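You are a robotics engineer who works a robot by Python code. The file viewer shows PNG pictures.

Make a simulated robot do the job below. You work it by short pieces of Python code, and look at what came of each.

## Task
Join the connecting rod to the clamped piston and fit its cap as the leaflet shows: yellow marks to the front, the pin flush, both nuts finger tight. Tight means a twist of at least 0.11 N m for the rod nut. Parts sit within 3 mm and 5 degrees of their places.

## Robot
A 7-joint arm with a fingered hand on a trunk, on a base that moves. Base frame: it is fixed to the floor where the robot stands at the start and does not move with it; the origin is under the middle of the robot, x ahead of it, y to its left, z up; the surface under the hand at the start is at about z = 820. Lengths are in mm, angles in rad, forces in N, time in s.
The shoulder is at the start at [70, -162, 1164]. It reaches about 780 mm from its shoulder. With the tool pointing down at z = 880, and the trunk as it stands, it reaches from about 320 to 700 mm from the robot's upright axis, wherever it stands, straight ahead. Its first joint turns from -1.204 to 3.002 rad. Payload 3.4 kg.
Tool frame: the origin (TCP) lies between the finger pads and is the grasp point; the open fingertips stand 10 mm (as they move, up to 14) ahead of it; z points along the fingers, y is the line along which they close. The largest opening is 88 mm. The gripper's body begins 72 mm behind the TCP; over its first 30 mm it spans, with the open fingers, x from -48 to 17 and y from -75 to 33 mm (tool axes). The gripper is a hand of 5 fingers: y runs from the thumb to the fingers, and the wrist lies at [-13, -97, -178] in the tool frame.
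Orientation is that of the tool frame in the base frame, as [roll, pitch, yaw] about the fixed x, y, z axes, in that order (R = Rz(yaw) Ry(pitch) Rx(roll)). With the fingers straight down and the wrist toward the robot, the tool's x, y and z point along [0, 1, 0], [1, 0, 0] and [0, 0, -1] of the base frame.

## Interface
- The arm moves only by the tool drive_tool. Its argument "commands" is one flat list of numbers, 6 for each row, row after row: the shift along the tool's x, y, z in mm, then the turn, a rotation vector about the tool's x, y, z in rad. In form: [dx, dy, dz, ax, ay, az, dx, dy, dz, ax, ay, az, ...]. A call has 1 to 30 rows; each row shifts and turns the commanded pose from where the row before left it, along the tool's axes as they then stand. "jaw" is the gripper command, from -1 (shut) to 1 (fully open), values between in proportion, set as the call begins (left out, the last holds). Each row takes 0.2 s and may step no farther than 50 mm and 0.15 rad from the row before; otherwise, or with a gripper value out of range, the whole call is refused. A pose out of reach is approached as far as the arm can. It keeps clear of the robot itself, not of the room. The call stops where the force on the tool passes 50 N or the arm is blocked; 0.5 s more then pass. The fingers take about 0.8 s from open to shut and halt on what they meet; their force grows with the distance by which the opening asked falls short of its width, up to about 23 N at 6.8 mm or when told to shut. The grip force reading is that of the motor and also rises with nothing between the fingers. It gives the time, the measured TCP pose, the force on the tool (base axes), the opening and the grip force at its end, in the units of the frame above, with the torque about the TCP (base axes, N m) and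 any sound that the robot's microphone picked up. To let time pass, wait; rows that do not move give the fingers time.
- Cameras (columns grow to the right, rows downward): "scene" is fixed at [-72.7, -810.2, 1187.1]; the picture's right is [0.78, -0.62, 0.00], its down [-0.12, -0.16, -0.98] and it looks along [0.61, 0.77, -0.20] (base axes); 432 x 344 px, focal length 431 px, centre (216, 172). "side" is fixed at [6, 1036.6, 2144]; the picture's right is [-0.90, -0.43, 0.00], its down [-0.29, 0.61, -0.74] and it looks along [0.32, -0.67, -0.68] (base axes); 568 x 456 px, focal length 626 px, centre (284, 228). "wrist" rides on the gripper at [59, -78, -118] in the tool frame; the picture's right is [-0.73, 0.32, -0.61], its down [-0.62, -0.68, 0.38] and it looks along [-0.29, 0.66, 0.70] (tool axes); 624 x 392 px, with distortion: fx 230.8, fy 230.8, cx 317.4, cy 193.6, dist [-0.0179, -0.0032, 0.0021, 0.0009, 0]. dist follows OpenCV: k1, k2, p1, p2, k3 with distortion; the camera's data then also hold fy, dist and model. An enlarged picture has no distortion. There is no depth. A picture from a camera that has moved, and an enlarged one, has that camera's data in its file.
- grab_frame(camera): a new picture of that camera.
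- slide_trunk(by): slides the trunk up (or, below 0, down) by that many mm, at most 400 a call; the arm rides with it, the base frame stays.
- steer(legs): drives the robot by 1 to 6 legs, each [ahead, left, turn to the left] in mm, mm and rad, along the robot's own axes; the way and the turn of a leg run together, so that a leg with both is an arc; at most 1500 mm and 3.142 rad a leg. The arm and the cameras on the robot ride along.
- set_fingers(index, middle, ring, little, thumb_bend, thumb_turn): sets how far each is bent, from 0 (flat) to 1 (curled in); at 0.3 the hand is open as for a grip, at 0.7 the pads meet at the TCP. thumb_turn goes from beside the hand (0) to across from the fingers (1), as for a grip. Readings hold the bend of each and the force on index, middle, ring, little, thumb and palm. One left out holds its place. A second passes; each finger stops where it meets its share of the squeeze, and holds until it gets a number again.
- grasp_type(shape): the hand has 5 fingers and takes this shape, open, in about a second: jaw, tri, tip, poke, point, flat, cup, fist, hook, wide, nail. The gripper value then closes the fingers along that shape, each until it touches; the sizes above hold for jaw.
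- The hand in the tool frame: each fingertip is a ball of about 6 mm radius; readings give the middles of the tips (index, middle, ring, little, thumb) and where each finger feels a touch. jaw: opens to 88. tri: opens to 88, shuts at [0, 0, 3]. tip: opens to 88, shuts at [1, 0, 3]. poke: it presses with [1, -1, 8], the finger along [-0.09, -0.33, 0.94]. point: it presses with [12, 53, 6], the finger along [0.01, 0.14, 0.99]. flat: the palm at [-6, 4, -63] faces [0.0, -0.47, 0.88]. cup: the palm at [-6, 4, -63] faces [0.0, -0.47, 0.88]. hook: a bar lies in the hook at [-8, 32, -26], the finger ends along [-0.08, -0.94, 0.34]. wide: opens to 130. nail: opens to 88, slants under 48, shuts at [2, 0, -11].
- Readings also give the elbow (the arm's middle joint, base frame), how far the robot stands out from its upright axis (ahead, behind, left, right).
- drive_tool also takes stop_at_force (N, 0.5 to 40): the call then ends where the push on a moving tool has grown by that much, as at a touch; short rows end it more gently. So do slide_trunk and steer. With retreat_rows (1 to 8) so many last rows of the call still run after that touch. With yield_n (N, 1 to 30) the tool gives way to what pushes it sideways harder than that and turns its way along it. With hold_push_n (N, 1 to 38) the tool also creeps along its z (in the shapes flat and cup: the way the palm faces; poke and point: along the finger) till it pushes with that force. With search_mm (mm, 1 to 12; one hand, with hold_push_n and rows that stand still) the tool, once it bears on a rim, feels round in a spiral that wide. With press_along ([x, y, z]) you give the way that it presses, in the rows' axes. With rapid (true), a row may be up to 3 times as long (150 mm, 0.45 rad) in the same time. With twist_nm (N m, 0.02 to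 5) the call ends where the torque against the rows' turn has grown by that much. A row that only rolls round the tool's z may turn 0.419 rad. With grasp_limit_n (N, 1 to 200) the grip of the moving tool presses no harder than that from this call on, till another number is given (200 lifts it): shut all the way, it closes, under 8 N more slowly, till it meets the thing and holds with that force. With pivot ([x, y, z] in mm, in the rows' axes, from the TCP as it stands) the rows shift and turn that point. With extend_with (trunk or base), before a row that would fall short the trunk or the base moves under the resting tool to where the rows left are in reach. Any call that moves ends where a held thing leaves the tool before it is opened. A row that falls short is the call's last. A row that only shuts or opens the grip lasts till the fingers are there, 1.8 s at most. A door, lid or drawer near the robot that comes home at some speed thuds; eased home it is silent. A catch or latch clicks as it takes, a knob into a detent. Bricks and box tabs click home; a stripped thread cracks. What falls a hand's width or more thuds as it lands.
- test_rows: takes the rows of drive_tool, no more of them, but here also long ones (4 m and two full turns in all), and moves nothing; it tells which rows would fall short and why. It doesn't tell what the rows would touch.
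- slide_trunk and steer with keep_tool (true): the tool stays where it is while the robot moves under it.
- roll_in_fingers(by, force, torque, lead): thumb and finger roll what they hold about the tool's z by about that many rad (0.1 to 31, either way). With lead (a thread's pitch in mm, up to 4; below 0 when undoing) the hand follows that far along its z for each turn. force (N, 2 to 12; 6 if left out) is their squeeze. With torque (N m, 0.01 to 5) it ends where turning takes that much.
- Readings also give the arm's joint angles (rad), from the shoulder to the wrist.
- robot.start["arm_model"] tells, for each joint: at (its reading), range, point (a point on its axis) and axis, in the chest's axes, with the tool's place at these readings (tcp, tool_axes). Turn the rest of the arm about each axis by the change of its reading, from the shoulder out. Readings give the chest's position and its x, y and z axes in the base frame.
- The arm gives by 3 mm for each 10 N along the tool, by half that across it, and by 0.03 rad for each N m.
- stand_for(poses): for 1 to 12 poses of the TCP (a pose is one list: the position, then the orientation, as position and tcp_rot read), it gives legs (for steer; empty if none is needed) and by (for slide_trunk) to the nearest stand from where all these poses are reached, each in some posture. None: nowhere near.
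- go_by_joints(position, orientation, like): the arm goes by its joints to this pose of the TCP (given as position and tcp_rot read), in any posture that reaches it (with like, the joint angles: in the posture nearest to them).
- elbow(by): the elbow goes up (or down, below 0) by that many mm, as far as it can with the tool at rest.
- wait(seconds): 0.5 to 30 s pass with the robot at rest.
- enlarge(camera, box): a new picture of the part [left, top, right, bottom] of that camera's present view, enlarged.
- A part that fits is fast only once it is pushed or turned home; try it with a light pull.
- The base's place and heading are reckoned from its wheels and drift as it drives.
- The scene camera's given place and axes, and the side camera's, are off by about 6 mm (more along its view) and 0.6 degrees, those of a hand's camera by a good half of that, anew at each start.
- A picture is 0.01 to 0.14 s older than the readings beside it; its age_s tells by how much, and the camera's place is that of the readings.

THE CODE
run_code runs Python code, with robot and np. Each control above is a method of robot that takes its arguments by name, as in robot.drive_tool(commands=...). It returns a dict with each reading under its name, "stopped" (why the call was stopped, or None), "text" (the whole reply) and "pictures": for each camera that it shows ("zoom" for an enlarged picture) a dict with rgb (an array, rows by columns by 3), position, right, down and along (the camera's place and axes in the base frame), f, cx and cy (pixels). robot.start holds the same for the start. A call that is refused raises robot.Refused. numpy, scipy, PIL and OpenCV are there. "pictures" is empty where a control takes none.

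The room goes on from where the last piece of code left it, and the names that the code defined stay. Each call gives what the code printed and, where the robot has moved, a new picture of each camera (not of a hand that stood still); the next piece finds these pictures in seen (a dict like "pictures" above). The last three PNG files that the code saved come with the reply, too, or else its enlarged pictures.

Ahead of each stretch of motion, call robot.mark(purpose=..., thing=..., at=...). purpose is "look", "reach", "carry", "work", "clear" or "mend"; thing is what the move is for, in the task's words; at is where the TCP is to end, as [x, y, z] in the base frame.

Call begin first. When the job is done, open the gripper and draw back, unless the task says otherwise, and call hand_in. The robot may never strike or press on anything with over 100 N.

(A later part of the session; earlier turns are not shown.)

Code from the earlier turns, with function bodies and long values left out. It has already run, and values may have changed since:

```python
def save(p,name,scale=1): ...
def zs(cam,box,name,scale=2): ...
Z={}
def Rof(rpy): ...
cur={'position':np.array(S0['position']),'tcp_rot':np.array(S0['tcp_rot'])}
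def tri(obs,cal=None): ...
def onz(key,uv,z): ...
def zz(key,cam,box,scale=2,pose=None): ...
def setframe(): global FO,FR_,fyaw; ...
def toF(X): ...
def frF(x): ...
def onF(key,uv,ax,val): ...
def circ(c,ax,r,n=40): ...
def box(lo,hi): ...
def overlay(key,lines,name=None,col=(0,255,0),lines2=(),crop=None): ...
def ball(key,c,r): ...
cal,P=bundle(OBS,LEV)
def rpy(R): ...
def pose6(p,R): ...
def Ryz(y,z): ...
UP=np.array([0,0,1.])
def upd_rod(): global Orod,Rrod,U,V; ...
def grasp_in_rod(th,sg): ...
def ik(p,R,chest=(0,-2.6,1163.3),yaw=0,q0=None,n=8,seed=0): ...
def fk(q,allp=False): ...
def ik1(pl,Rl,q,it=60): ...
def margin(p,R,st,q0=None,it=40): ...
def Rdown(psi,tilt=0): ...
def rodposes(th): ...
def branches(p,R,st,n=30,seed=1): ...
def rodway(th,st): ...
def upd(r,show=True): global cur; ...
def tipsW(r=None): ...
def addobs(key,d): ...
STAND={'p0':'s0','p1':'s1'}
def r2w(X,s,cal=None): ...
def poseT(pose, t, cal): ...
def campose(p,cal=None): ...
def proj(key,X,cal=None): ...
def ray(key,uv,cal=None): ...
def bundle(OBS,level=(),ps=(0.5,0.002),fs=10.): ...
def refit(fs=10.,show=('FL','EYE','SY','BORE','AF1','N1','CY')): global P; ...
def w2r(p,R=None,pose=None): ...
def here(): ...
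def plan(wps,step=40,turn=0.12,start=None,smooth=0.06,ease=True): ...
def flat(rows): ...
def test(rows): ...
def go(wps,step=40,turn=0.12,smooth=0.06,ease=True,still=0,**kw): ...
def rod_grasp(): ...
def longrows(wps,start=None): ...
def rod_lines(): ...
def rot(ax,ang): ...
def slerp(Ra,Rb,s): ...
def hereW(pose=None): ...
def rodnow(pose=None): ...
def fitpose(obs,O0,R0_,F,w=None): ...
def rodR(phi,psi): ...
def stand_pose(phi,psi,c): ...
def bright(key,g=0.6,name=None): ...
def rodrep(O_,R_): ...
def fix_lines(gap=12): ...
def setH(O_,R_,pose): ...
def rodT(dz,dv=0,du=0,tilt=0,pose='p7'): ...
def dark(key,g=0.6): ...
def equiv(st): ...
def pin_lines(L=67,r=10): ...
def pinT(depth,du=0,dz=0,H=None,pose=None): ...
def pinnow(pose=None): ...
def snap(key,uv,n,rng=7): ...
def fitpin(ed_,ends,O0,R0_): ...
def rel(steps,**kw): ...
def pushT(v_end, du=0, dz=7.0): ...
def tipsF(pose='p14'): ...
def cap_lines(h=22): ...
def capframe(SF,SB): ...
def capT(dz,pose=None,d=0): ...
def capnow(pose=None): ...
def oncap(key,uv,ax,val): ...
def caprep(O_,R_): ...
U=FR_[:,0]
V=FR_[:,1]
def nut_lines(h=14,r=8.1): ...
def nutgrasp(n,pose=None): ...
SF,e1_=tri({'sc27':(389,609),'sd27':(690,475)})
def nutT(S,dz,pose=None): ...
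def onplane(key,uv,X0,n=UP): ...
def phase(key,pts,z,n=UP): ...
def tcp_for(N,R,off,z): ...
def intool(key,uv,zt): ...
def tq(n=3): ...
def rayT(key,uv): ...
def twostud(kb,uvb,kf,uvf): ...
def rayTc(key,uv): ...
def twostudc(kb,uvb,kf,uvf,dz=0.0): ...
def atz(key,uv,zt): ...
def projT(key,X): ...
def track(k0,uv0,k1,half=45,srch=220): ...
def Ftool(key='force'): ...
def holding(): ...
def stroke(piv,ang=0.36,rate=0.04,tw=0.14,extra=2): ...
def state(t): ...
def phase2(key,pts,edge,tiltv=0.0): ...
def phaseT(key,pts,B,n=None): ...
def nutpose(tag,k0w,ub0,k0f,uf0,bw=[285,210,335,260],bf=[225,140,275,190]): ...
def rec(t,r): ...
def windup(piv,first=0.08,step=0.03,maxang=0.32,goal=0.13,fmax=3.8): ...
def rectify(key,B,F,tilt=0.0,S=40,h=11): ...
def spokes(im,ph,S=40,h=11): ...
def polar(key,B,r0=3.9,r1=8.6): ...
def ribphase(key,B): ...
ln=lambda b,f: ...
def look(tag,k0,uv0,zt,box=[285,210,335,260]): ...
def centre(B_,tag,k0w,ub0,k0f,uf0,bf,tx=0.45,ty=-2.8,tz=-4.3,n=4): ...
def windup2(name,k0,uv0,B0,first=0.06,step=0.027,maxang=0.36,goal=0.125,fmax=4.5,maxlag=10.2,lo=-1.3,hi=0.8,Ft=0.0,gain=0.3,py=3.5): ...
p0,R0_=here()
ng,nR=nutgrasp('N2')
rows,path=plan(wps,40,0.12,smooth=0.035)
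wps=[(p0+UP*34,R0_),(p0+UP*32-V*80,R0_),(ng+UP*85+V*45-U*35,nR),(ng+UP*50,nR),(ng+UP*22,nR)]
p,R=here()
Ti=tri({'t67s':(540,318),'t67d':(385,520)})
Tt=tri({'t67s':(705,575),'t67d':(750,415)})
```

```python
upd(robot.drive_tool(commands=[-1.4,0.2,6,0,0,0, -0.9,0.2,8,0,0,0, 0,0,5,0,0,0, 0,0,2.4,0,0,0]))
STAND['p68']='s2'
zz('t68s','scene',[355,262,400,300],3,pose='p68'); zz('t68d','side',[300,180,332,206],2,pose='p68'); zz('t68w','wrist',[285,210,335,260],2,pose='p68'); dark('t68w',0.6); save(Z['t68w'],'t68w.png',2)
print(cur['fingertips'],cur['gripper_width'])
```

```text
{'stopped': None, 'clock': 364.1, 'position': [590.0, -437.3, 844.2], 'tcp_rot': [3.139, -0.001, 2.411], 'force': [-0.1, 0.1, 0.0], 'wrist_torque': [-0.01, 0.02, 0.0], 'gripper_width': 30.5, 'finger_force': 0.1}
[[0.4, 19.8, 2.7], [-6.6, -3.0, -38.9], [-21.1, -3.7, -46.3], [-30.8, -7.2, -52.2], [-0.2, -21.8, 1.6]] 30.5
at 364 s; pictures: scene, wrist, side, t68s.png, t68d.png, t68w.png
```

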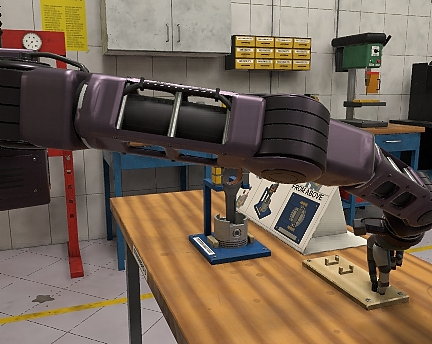

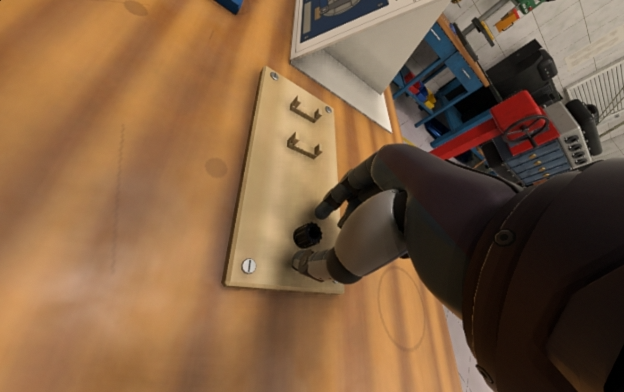

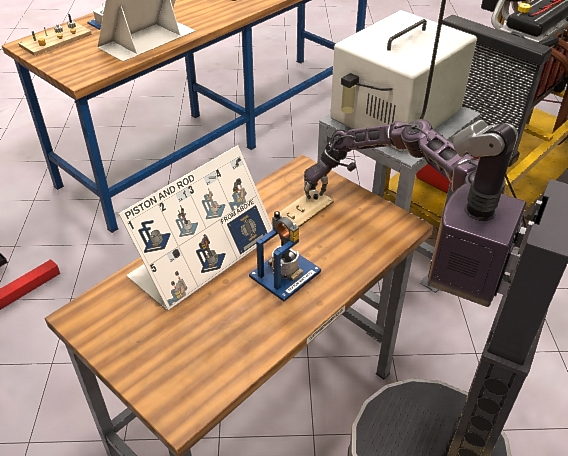

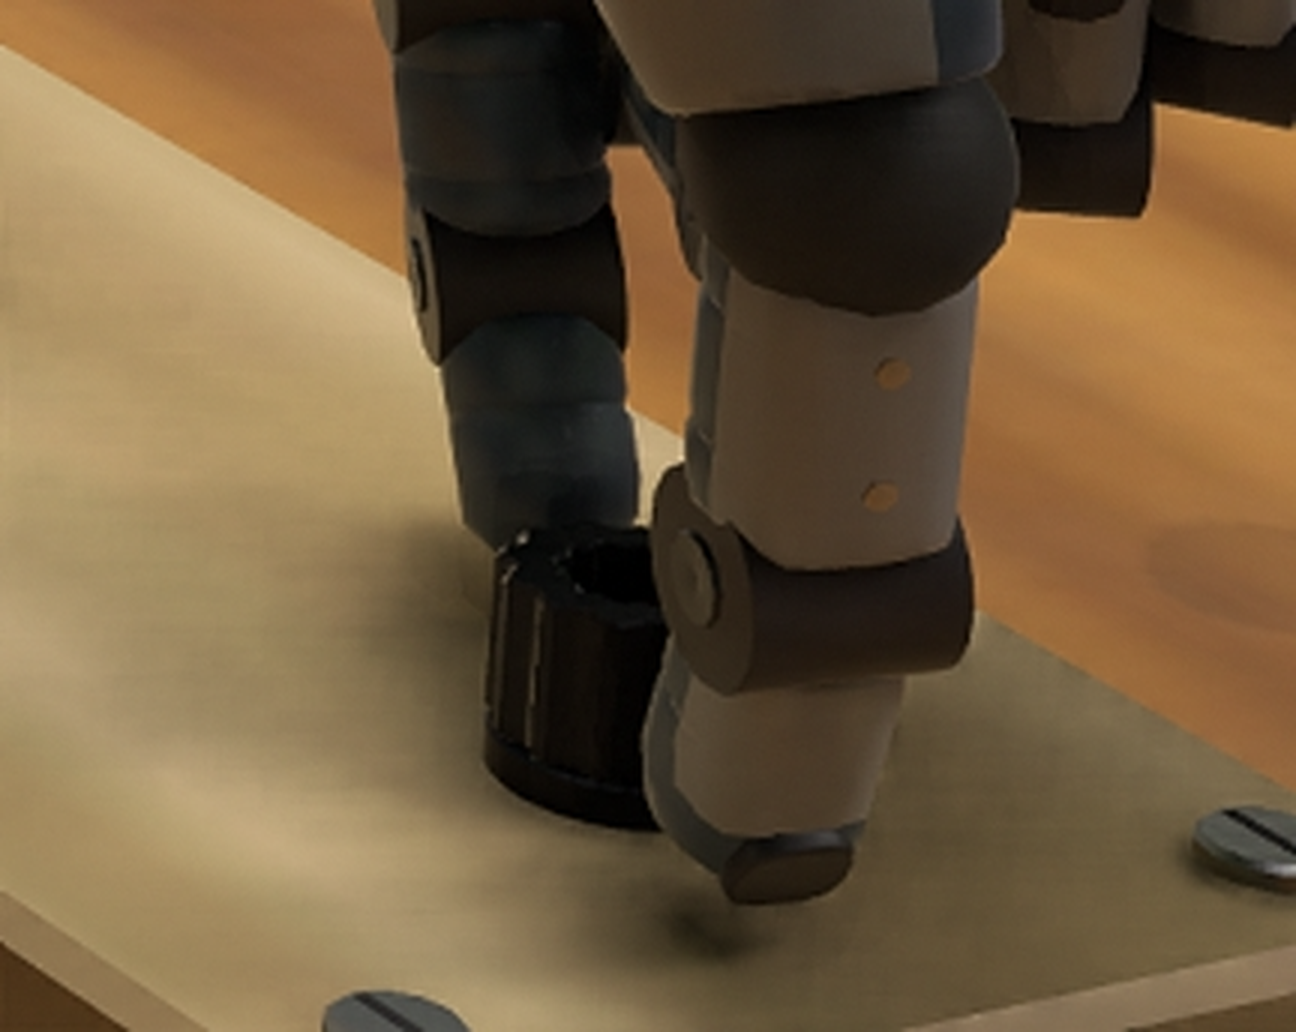

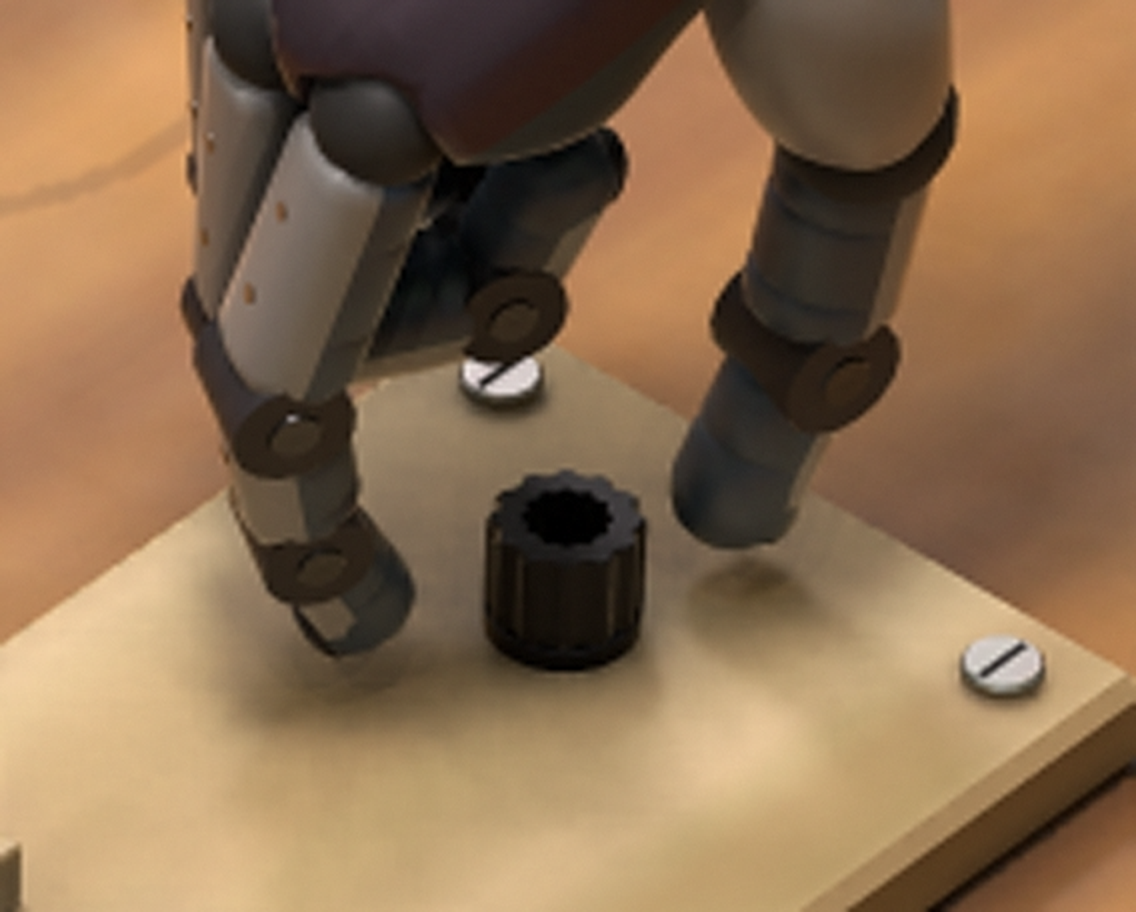

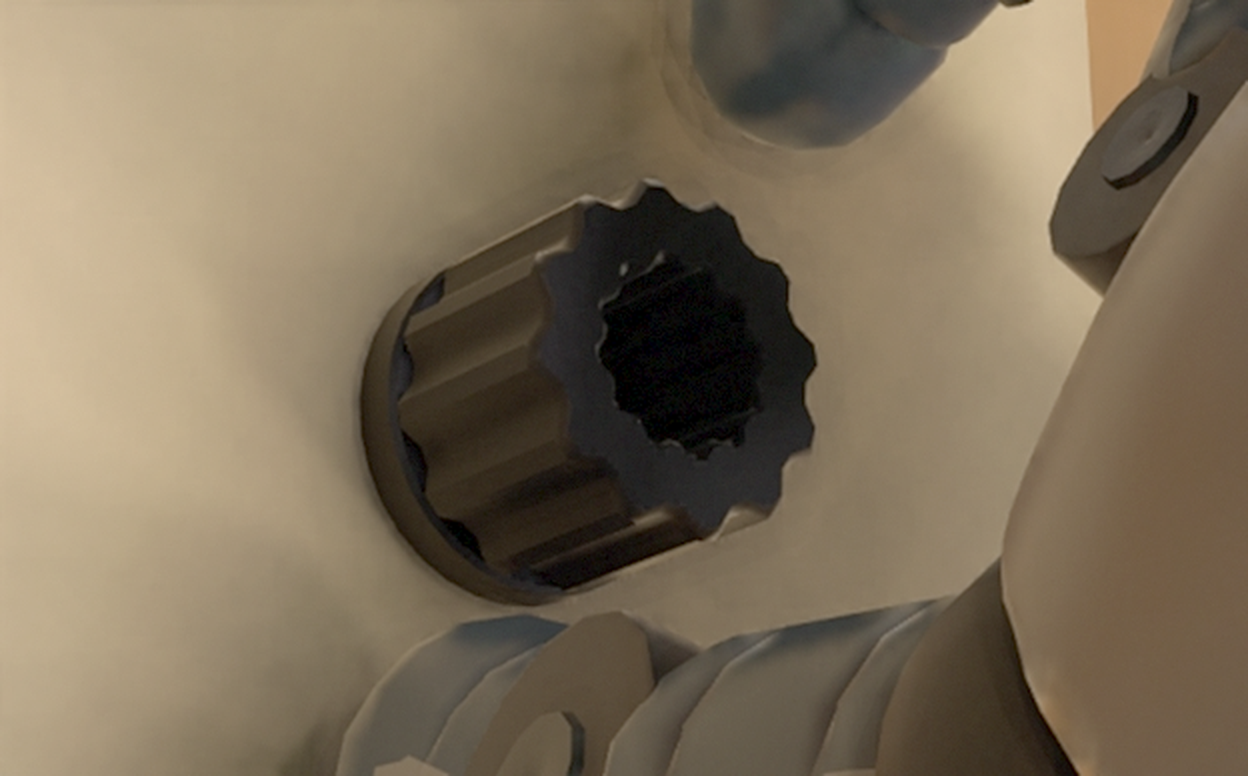

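```python
p,R=here()
for zt in (-3.5,-2.8,-2): print(zt, atz('t68w',(680,357),zt).round(2))
print('by readings', (R.T@(w2r(P['N2'])-p)).round(2))
# scale check from rib tips
tipsuv=[(648,181),(718,206),(780,267),(816,355),(812,440),(772,508),(712,532),(572,440),(535,352),(538,260),(582,205)]
for zt in (-4,-2.8,-1.5):
    Q=np.array([atz('t68w',u,zt)[:2] for u in tipsuv]); A_=np.c_[2*Q,np.ones(len(Q))]; s_=np.linalg.lstsq(A_,(Q**2).sum(1),rcond=None)[0]
    print(zt,s_[:2].round(2),np.sqrt(s_[2]+s_[0]**2+s_[1]**2).round(2))
```

```text
-3.5 [ 2.34 -2.59 -3.5 ]
-2.8 [ 1.99 -2.1  -2.8 ]
-2 [ 1.59 -1.54 -2.  ]
by readings [ 1.91 -0.61 -3.06]
-4 [ 2.7 -2.8] 7.73
-2.8 [ 2.09 -1.96] 7.81
-1.5 [ 1.44 -1.06] 7.89
at 364 s; pictures: none, as the robot has not moved
```

```python
upd(robot.drive_tool(commands=[1.4,0,0,0,0,0]))
zz('t69w','wrist',[285,210,335,260],2); dark('t69w',0.6)
uv,q=track('t68w',(680,357),'t69w',half=60); Nn=atz('t69w',uv,-2.8); print(uv,q,Nn)
if abs(Nn[0]-0.4)<0.9:
    upd(robot.drive_tool(commands=[0,0,0,0,0,0]*4,jaw=-1,grasp_limit_n=8)); state('closed')
    STAND['p70']='s2'
    zz('t70s','scene',[355,262,400,300],3,pose='p70'); zz('t70d','side',[300,180,332,206],2,pose='p70'); zz('t70w','wrist',[285,210,335,260],2,pose='p70'); dark('t70w',0.6); save(Z['t70w'],'t70w.png',2)
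```

```text
{'stopped': None, 'clock': 364.5, 'position': [589.4, -437.3, 844.9], 'tcp_rot': [3.139, 0.0, 2.412], 'force': [-0.8, 0.5, -0.2], 'wrist_torque': [-0.01, 0.0, -0.01], 'gripper_width': 30.5, 'finger_force': 0.1}
(np.float32(711.7), np.float32(373.5)) 0.97 [-0.314 -1.704 -2.8  ]
{'stopped': None, 'clock': 366.5, 'position': [589.4, -437.1, 844.9], 'tcp_rot': [3.14, -0.002, 2.411], 'force': [0.7, -0.5, 0.8], 'wrist_torque': [0.0, -0.04, 0.02], 'gripper_width': 12.8, 'finger_force': 7.7}
closed clk 366.5 stop None Tz 0.02 Ft [-0.   0.1 -0.2] yaw 2.411 ff 6.2 6.2 tips [1.0, 11.1, 3.2] [-0.1, -11.6, 2.0] touch [1.3, 8.7, 2.2] [0.2, -8.9, 1.7]
at 366 s; pictures: scene, wrist, side, t70s.png, t70d.png, t70w.png
```

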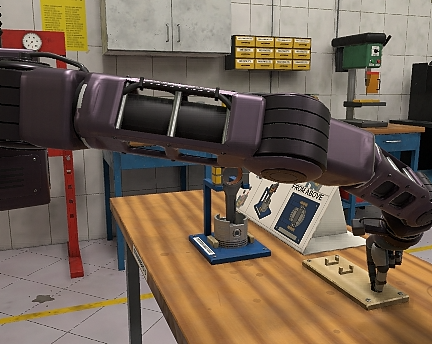

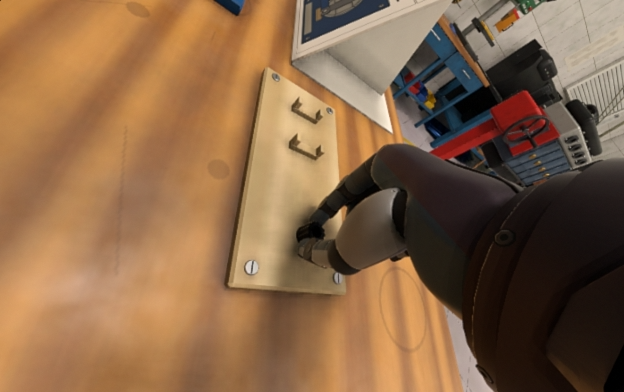

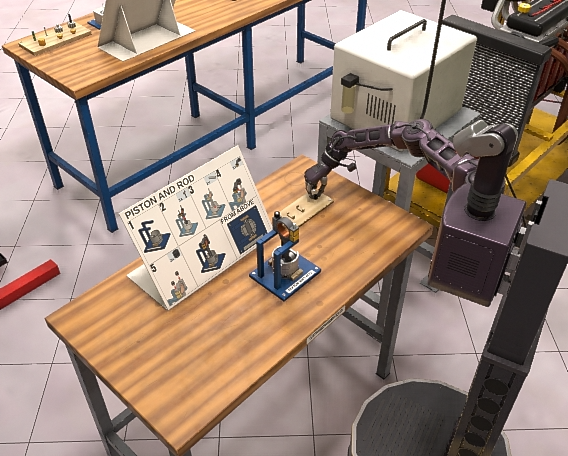

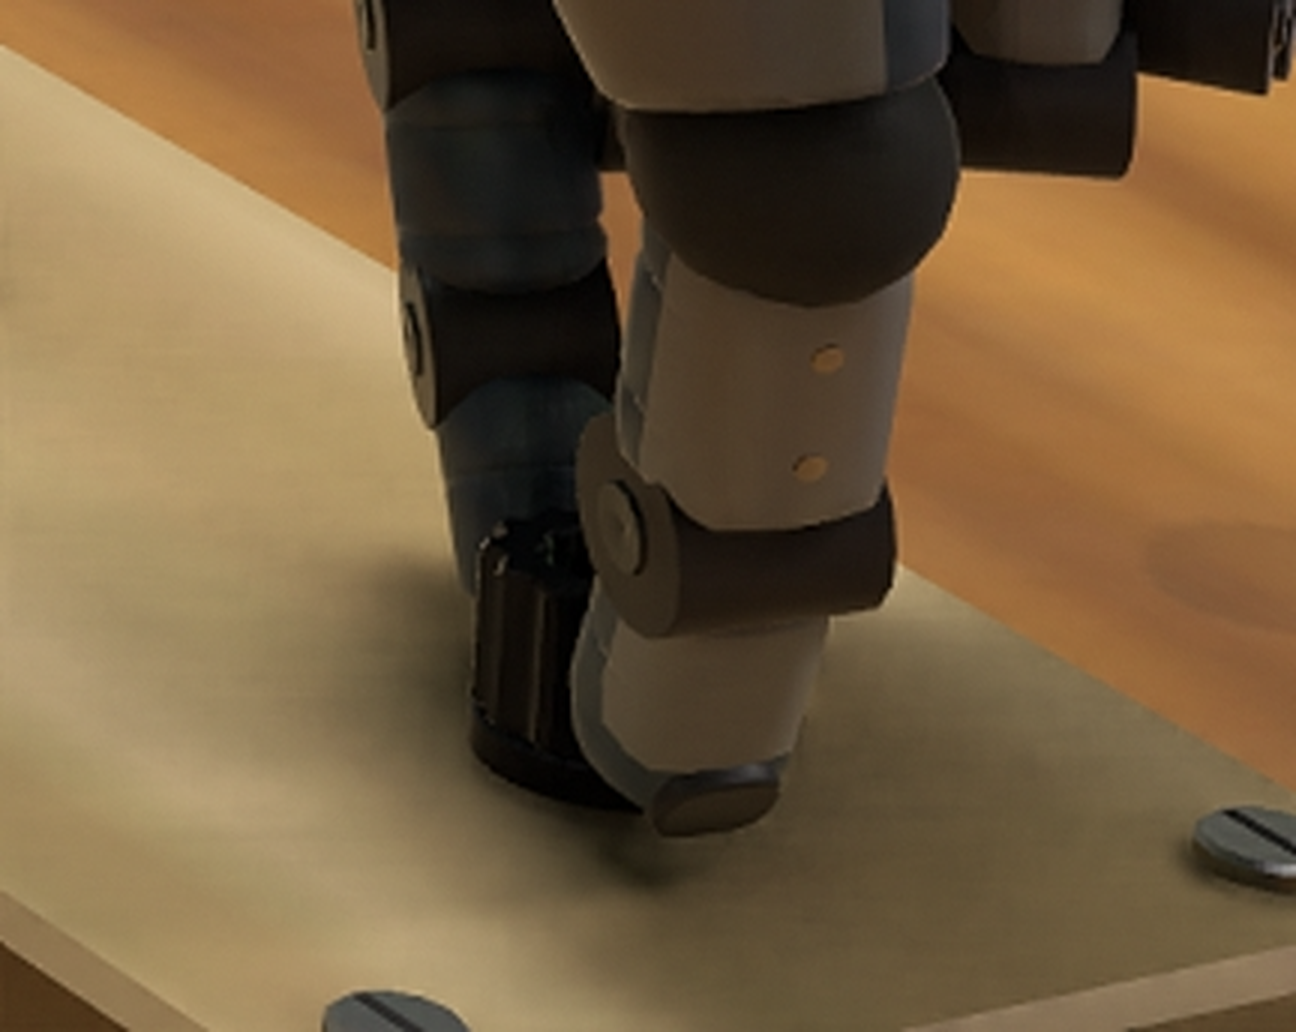

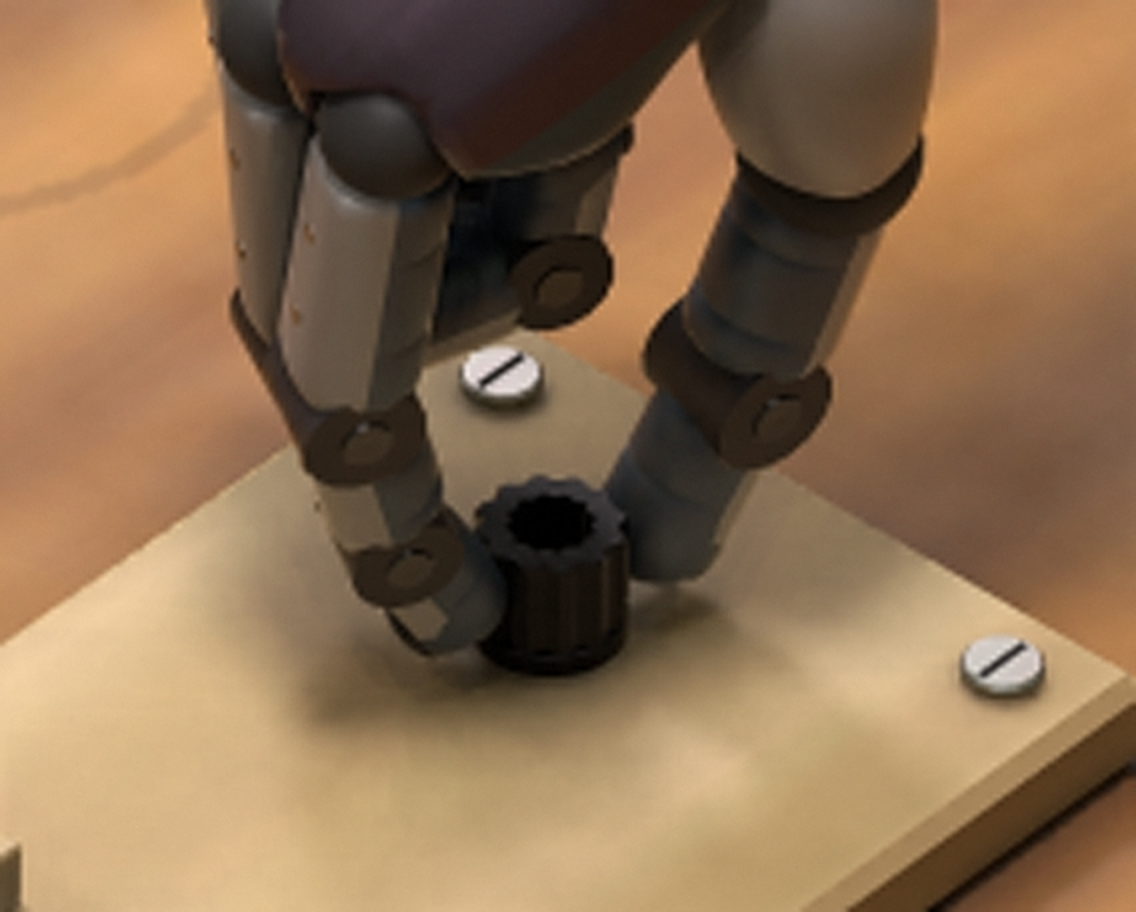

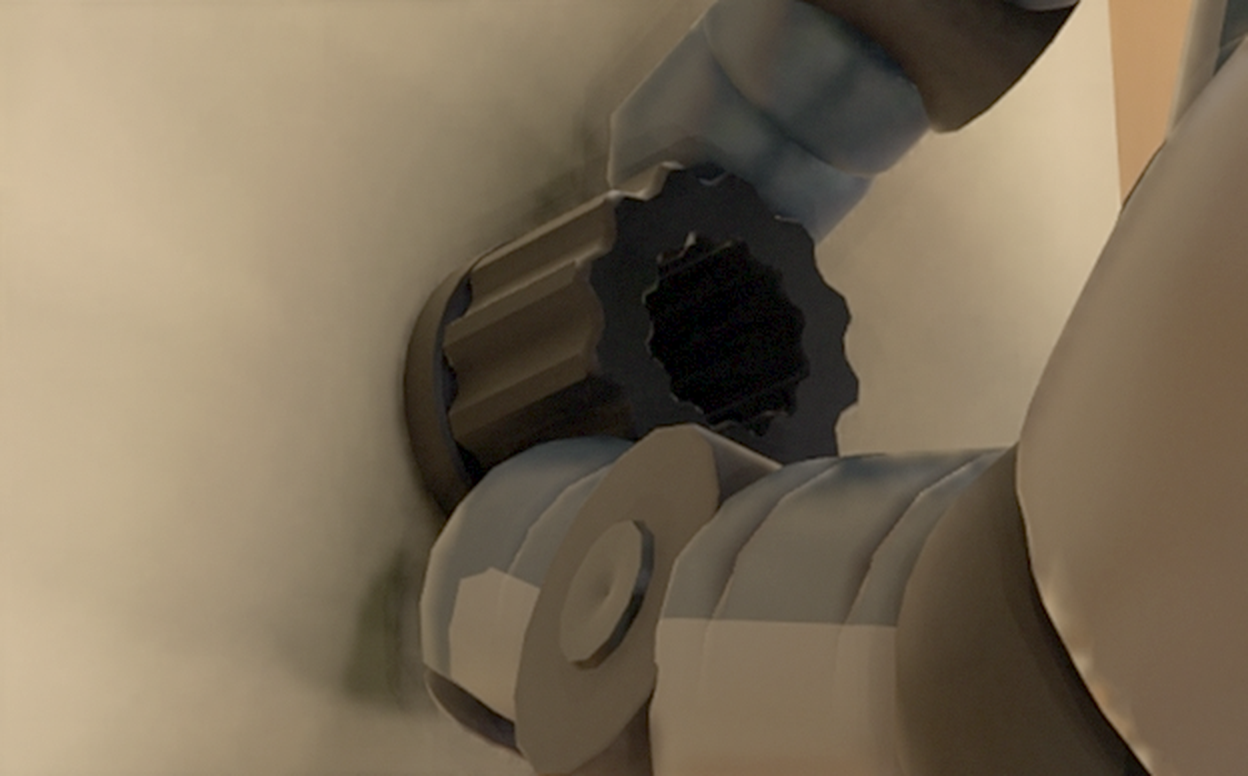

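```python
Nn=atz('t70w',(727,335),-2.3); print(Nn)
Hn=np.array([Nn[0],Nn[1],11.7])
p0,R0_=here()
tg,tR=nutT(SF,5)
wps=[(p0+UP*45,R0_),(tg-V*95+U*30+UP*5,tR),(nutT(SF,22)[0]-V*12,tR),(tg,tR)]
rows,path=plan(wps,40,0.12,smooth=0.03)
for p_,R_ in path: print(toF(p_).round(0),end=' ')
t=robot.test_rows(commands=flat(rows))['text']; print(t)
if t.startswith('every row'):
    robot.mark(purpose='carry',thing='second rod nut',at=[float(x) for x in nutT(SF,-8)[0]])
    go(wps,40,0.12,smooth=0.03); state('carried')
    STAND['p71']='s2'
    zz('t71s','scene',[201,134,235,166],3,pose='p71'); zz('t71d','side',[279,203,309,230],2,pose='p71'); zz('t71w','wrist',[275,205,335,265],2,pose='p71'); dark('t71w',0.6); save(Z['t71w'],'t71w.png',2)
```

```text
[-0.75   1.145 -2.3  ]
[ 157. -309.  845.] [ 157. -309.  860.] [ 155. -306.  886.] [ 138. -284.  910.] [ 119. -258.  930.] [ 100. -232.  951.] [  81. -207.  971.] [  61. -181.  992.] [  42. -155. 1012.] [  23. -129. 1032.] [   4. -102. 1051.] [ -10.  -69. 1059.] [ -22.  -34. 1063.] [ -27.  -14. 1057.] [ -28.   -7. 1049.] every row is in reach
fingertips at the last pose, as now bent (base frame): [[508.0, -82.0, 1046.0], [512.0, -97.0, 1095.0], [524.0, -104.0, 1101.0], [532.0, -108.0, 1105.0], [502.0, -104.0, 1047.0]]
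{'stopped': None, 'clock': 370.0, 'position': [505.2, -91.7, 1047.8], 'tcp_rot': [-3.139, 0.0, 2.829], 'force': [-0.1, 0.0, 0.7], 'wrist_torque': [-0.01, -0.02, 0.0], 'gripper_width': 15.9, 'finger_force': 7.4}
err [-1.4  0.9 -1.4] [-2.  1. -4.] q [2.103, 0.421, -2.115, 1.669, -0.826, 0.648, 2.702]
carried clk 370.0 stop None Tz 0.0 Ft [ 0.1 -0.  -0.7] yaw 2.829 ff 6.5 6.7 tips [-0.5, 10.7, 2.6] [0.8, -12.2, 1.8] touch [0.7, 8.1, 2.4] [1.1, -7.9, 2.2]
at 370 s; pictures: scene, wrist, side, t71s.png, t71d.png, t71w.png
```

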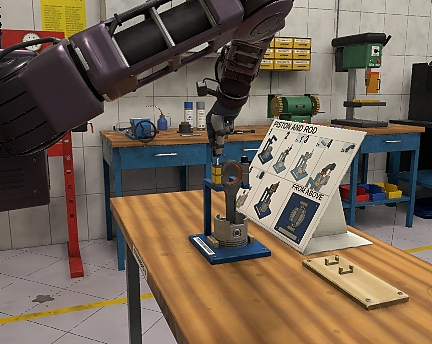

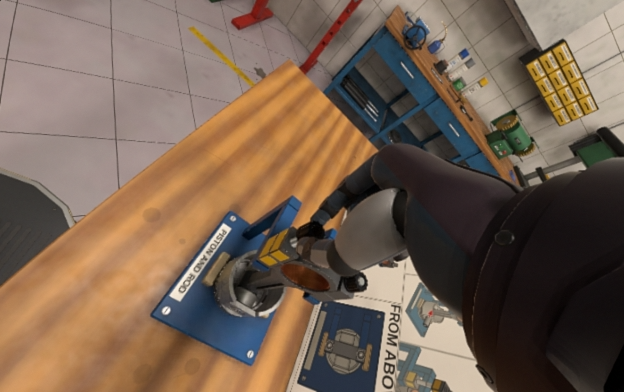

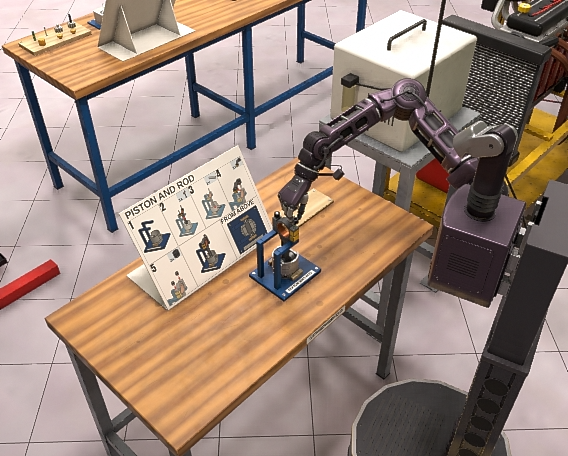

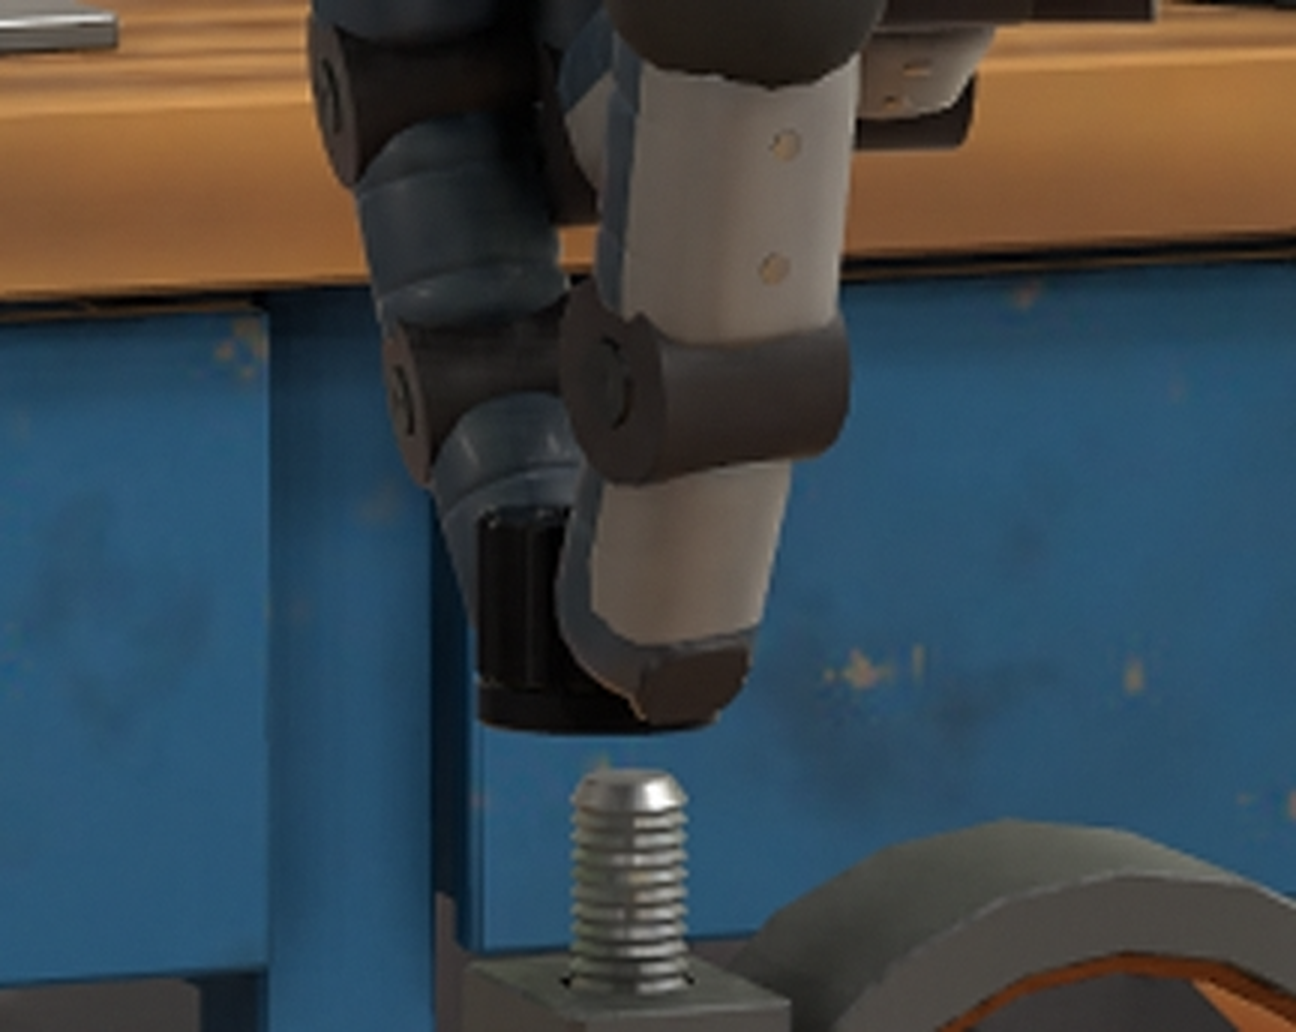

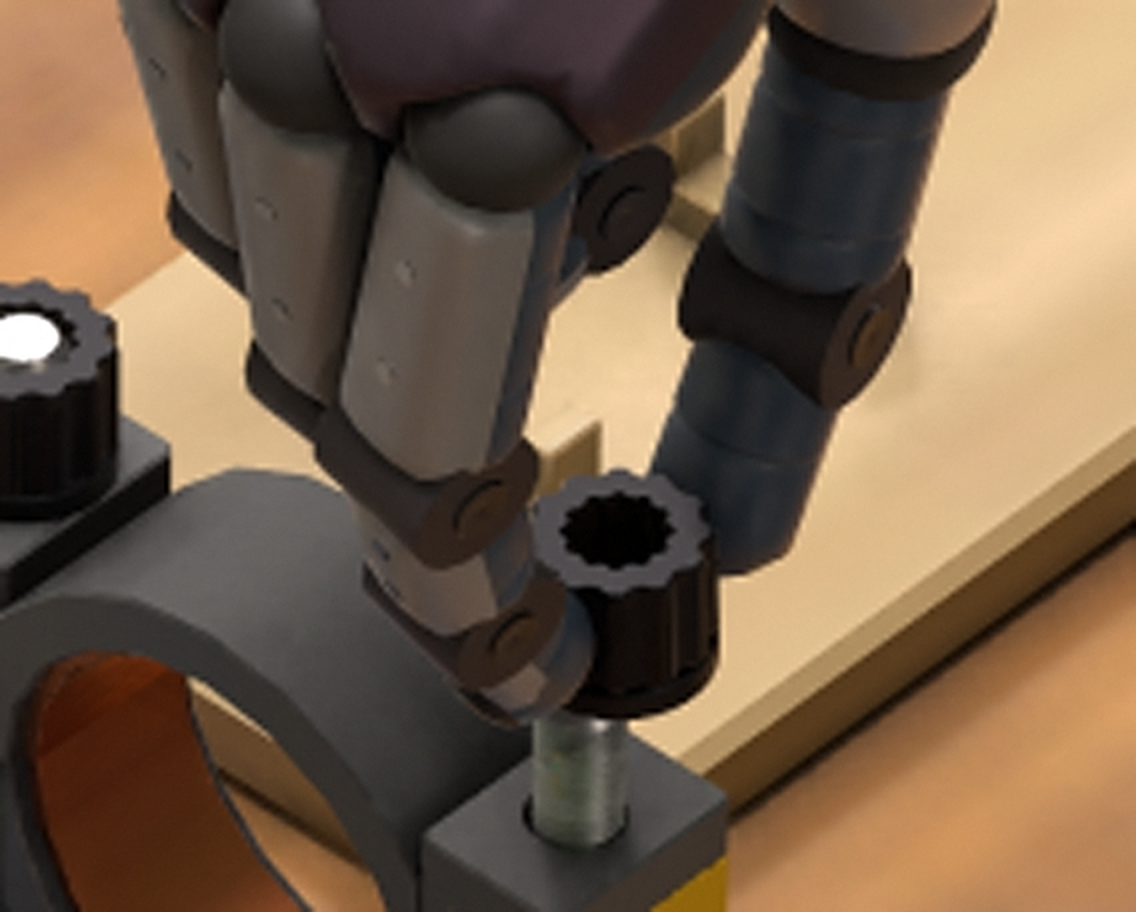

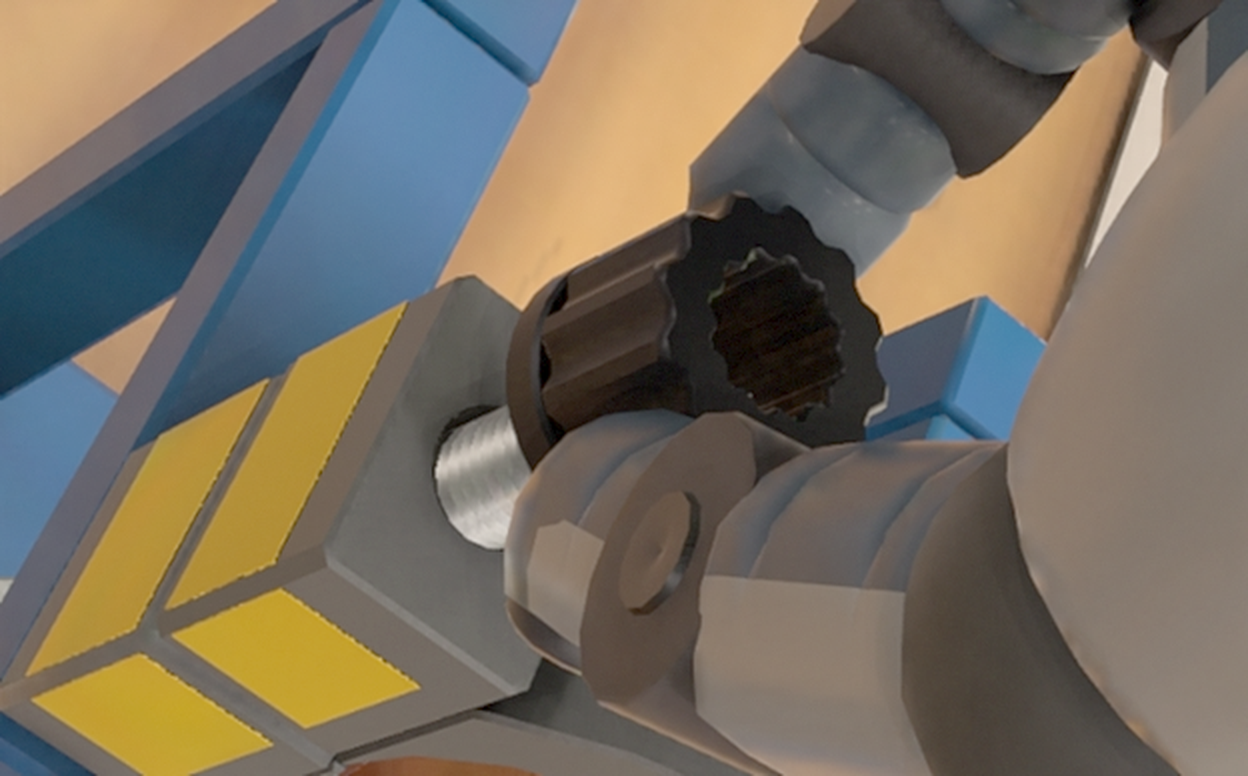

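```python
Nt,e=tri({'t71s':(598,518),'t71d':(618,531)}); Nb,e2=tri({'t71s':(598,719),'t71d':(626,655)})
print('top',toF(Nt),e,'bottom',toF(Nb),e2)
print('SF proj',proj('t71s',SF),proj('t71d',SF),'base',proj('t71s',SF-UP*14.3),proj('t71d',SF-UP*14.3))
Sb,e=tri({'t71s':(628,982),'t71d':(577,818)}); print('stud base',toF(Sb),e)
overlay('t71d',[Nt-UP*14+l for l in nut_lines()],lines2=[circ(SF,UP,3),circ(SF-UP*14.3,UP,4.4)])
overlay('t71s',[Nt-UP*14+l for l in nut_lines()],lines2=[circ(SF,UP,3),circ(SF-UP*14.3,UP,4.4)])
```

```text
top [ -30.318   -6.569 1050.412] [0.171 0.171] bottom [ -30.742   -7.215 1036.81 ] [0.05 0.05]
SF proj [631.028 775.381] [580.577 686.92 ] base [631.015 985.137] [578.551 814.323]
stud base [ -27.713   -4.807 1018.32 ] [0.107 0.107]
at 370 s; pictures: o_t71d.png, o_t71s.png
```

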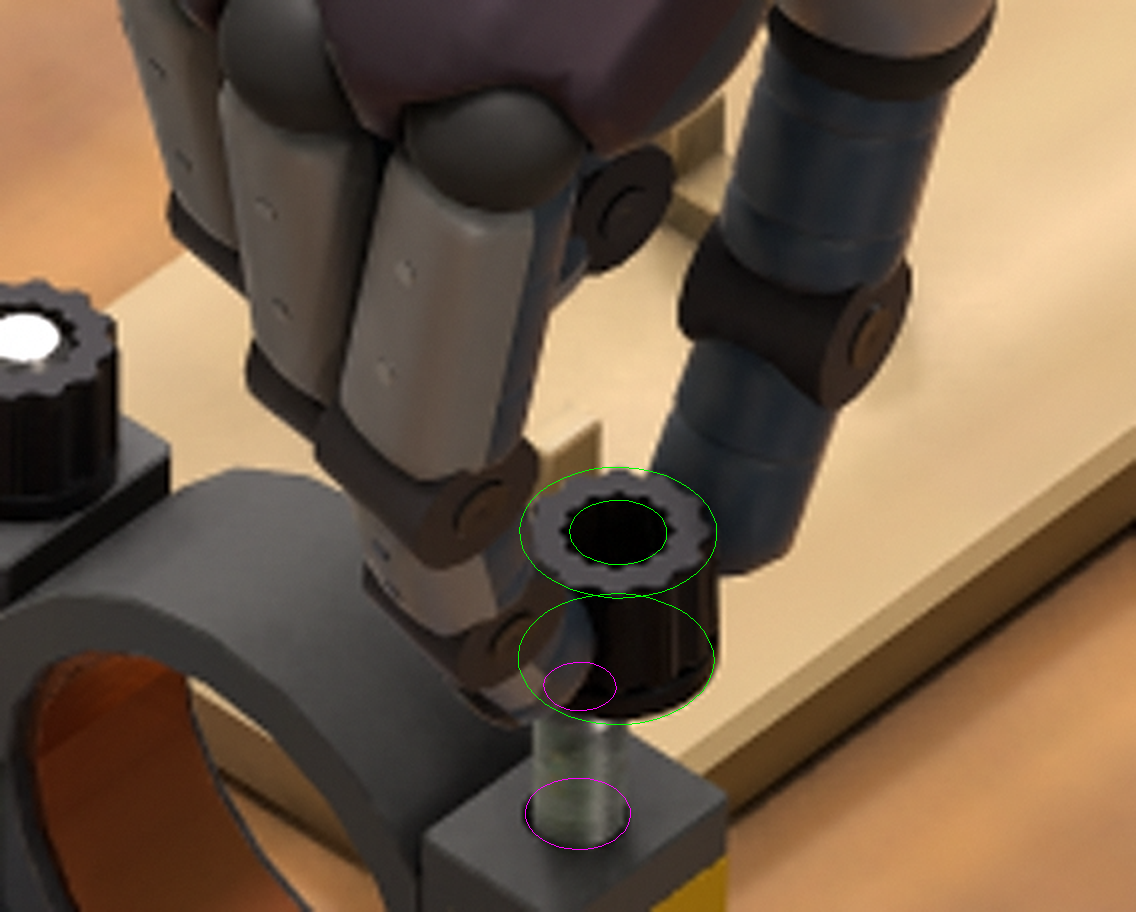

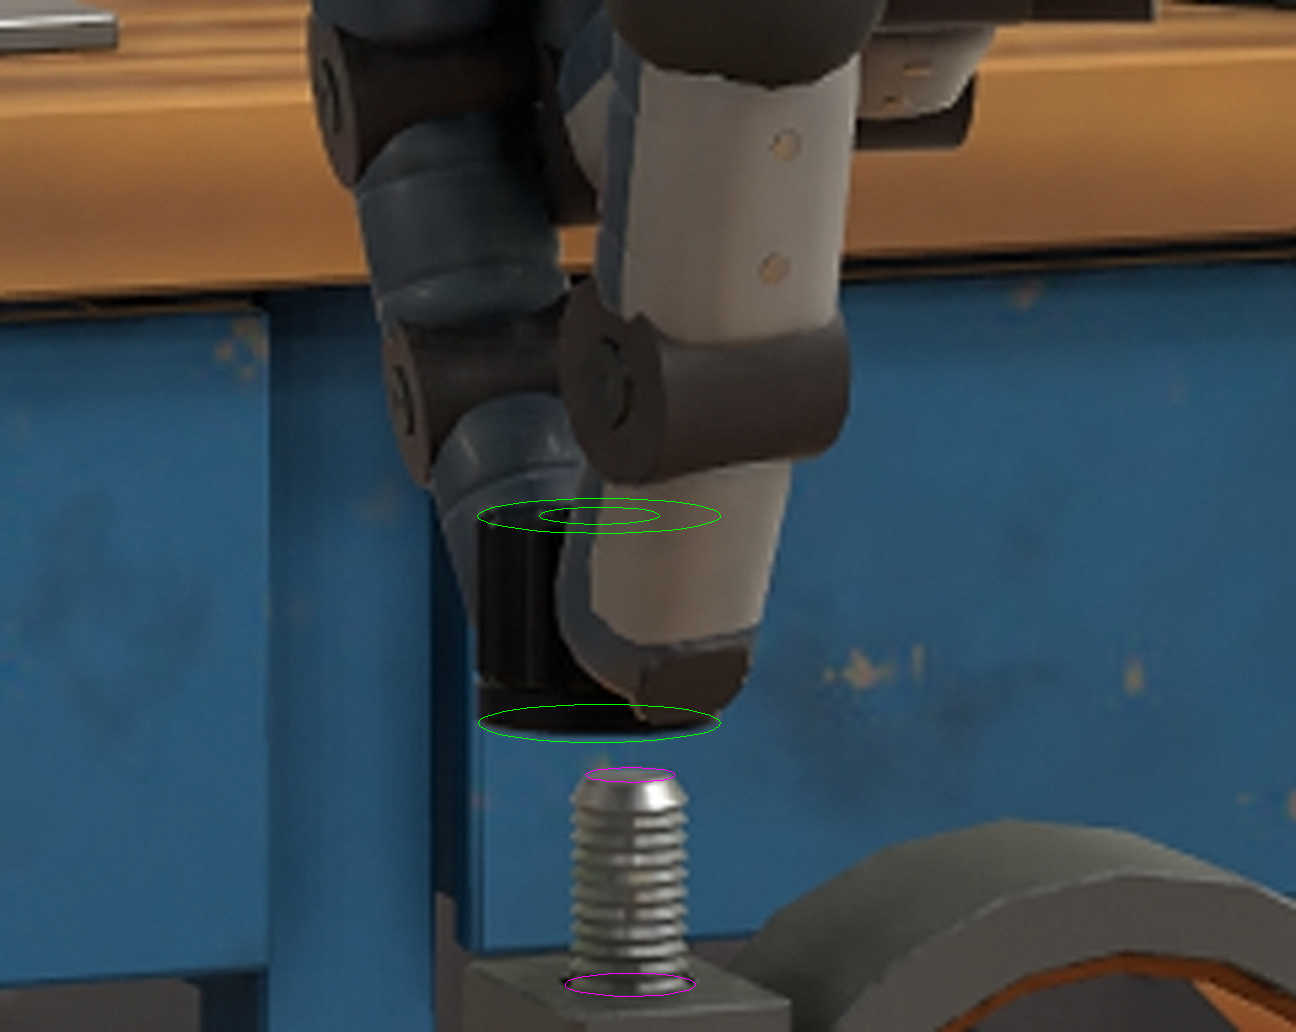

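```python
rel([U*1.6+V*1.2-UP*0.8, U*1.2+V*0.8-UP*1.6])
STAND['p72']='s2'
zz('t72s','scene',[201,134,235,166],3,pose='p72'); zz('t72d','side',[279,203,309,230],2,pose='p72')
us,q1=track('t71s',(510,700),'t72s',half=22); ud,q2=track('t71d',(618,531),'t72d',half=35); print(us,q1,ud,q2)
ds=np.array(us)-(510,700); dd=np.array(ud)-(618,531)
Nb,e=tri({'t72s':np.array((598,719))+ds,'t72d':np.array((625,655))+dd}); print(toF(Nb),e, 'stud',toF(SF))
overlay('t72d',[Nb+l for l in nut_lines()],lines2=[circ(SF,UP,3),circ(SF-UP*14.3,UP,4.4)],name='t72d.png')
```

```text
{'stopped': None, 'clock': 370.8, 'position': [509.0, -91.8, 1046.1], 'tcp_rot': [-3.14, 0.001, 2.832], 'force': [0.3, 1.0, 0.1], 'wrist_torque': [0.0, -0.01, 0.03], 'gripper_width': 15.9, 'finger_force': 8.1}
mean None ff [6.5, 0.0, 0.0, 0.0, 6.7, 0.1]
(np.float32(719.0), 67) 0.81 (np.float32(572.5), np.float32(537.1)) 0.84
[ -26.055    4.409 1064.635] [19.121 19.121] stud [ -27.57    -5.222 1032.538]
at 371 s; pictures: scene, wrist, side, t72s.png, t72d.png
```

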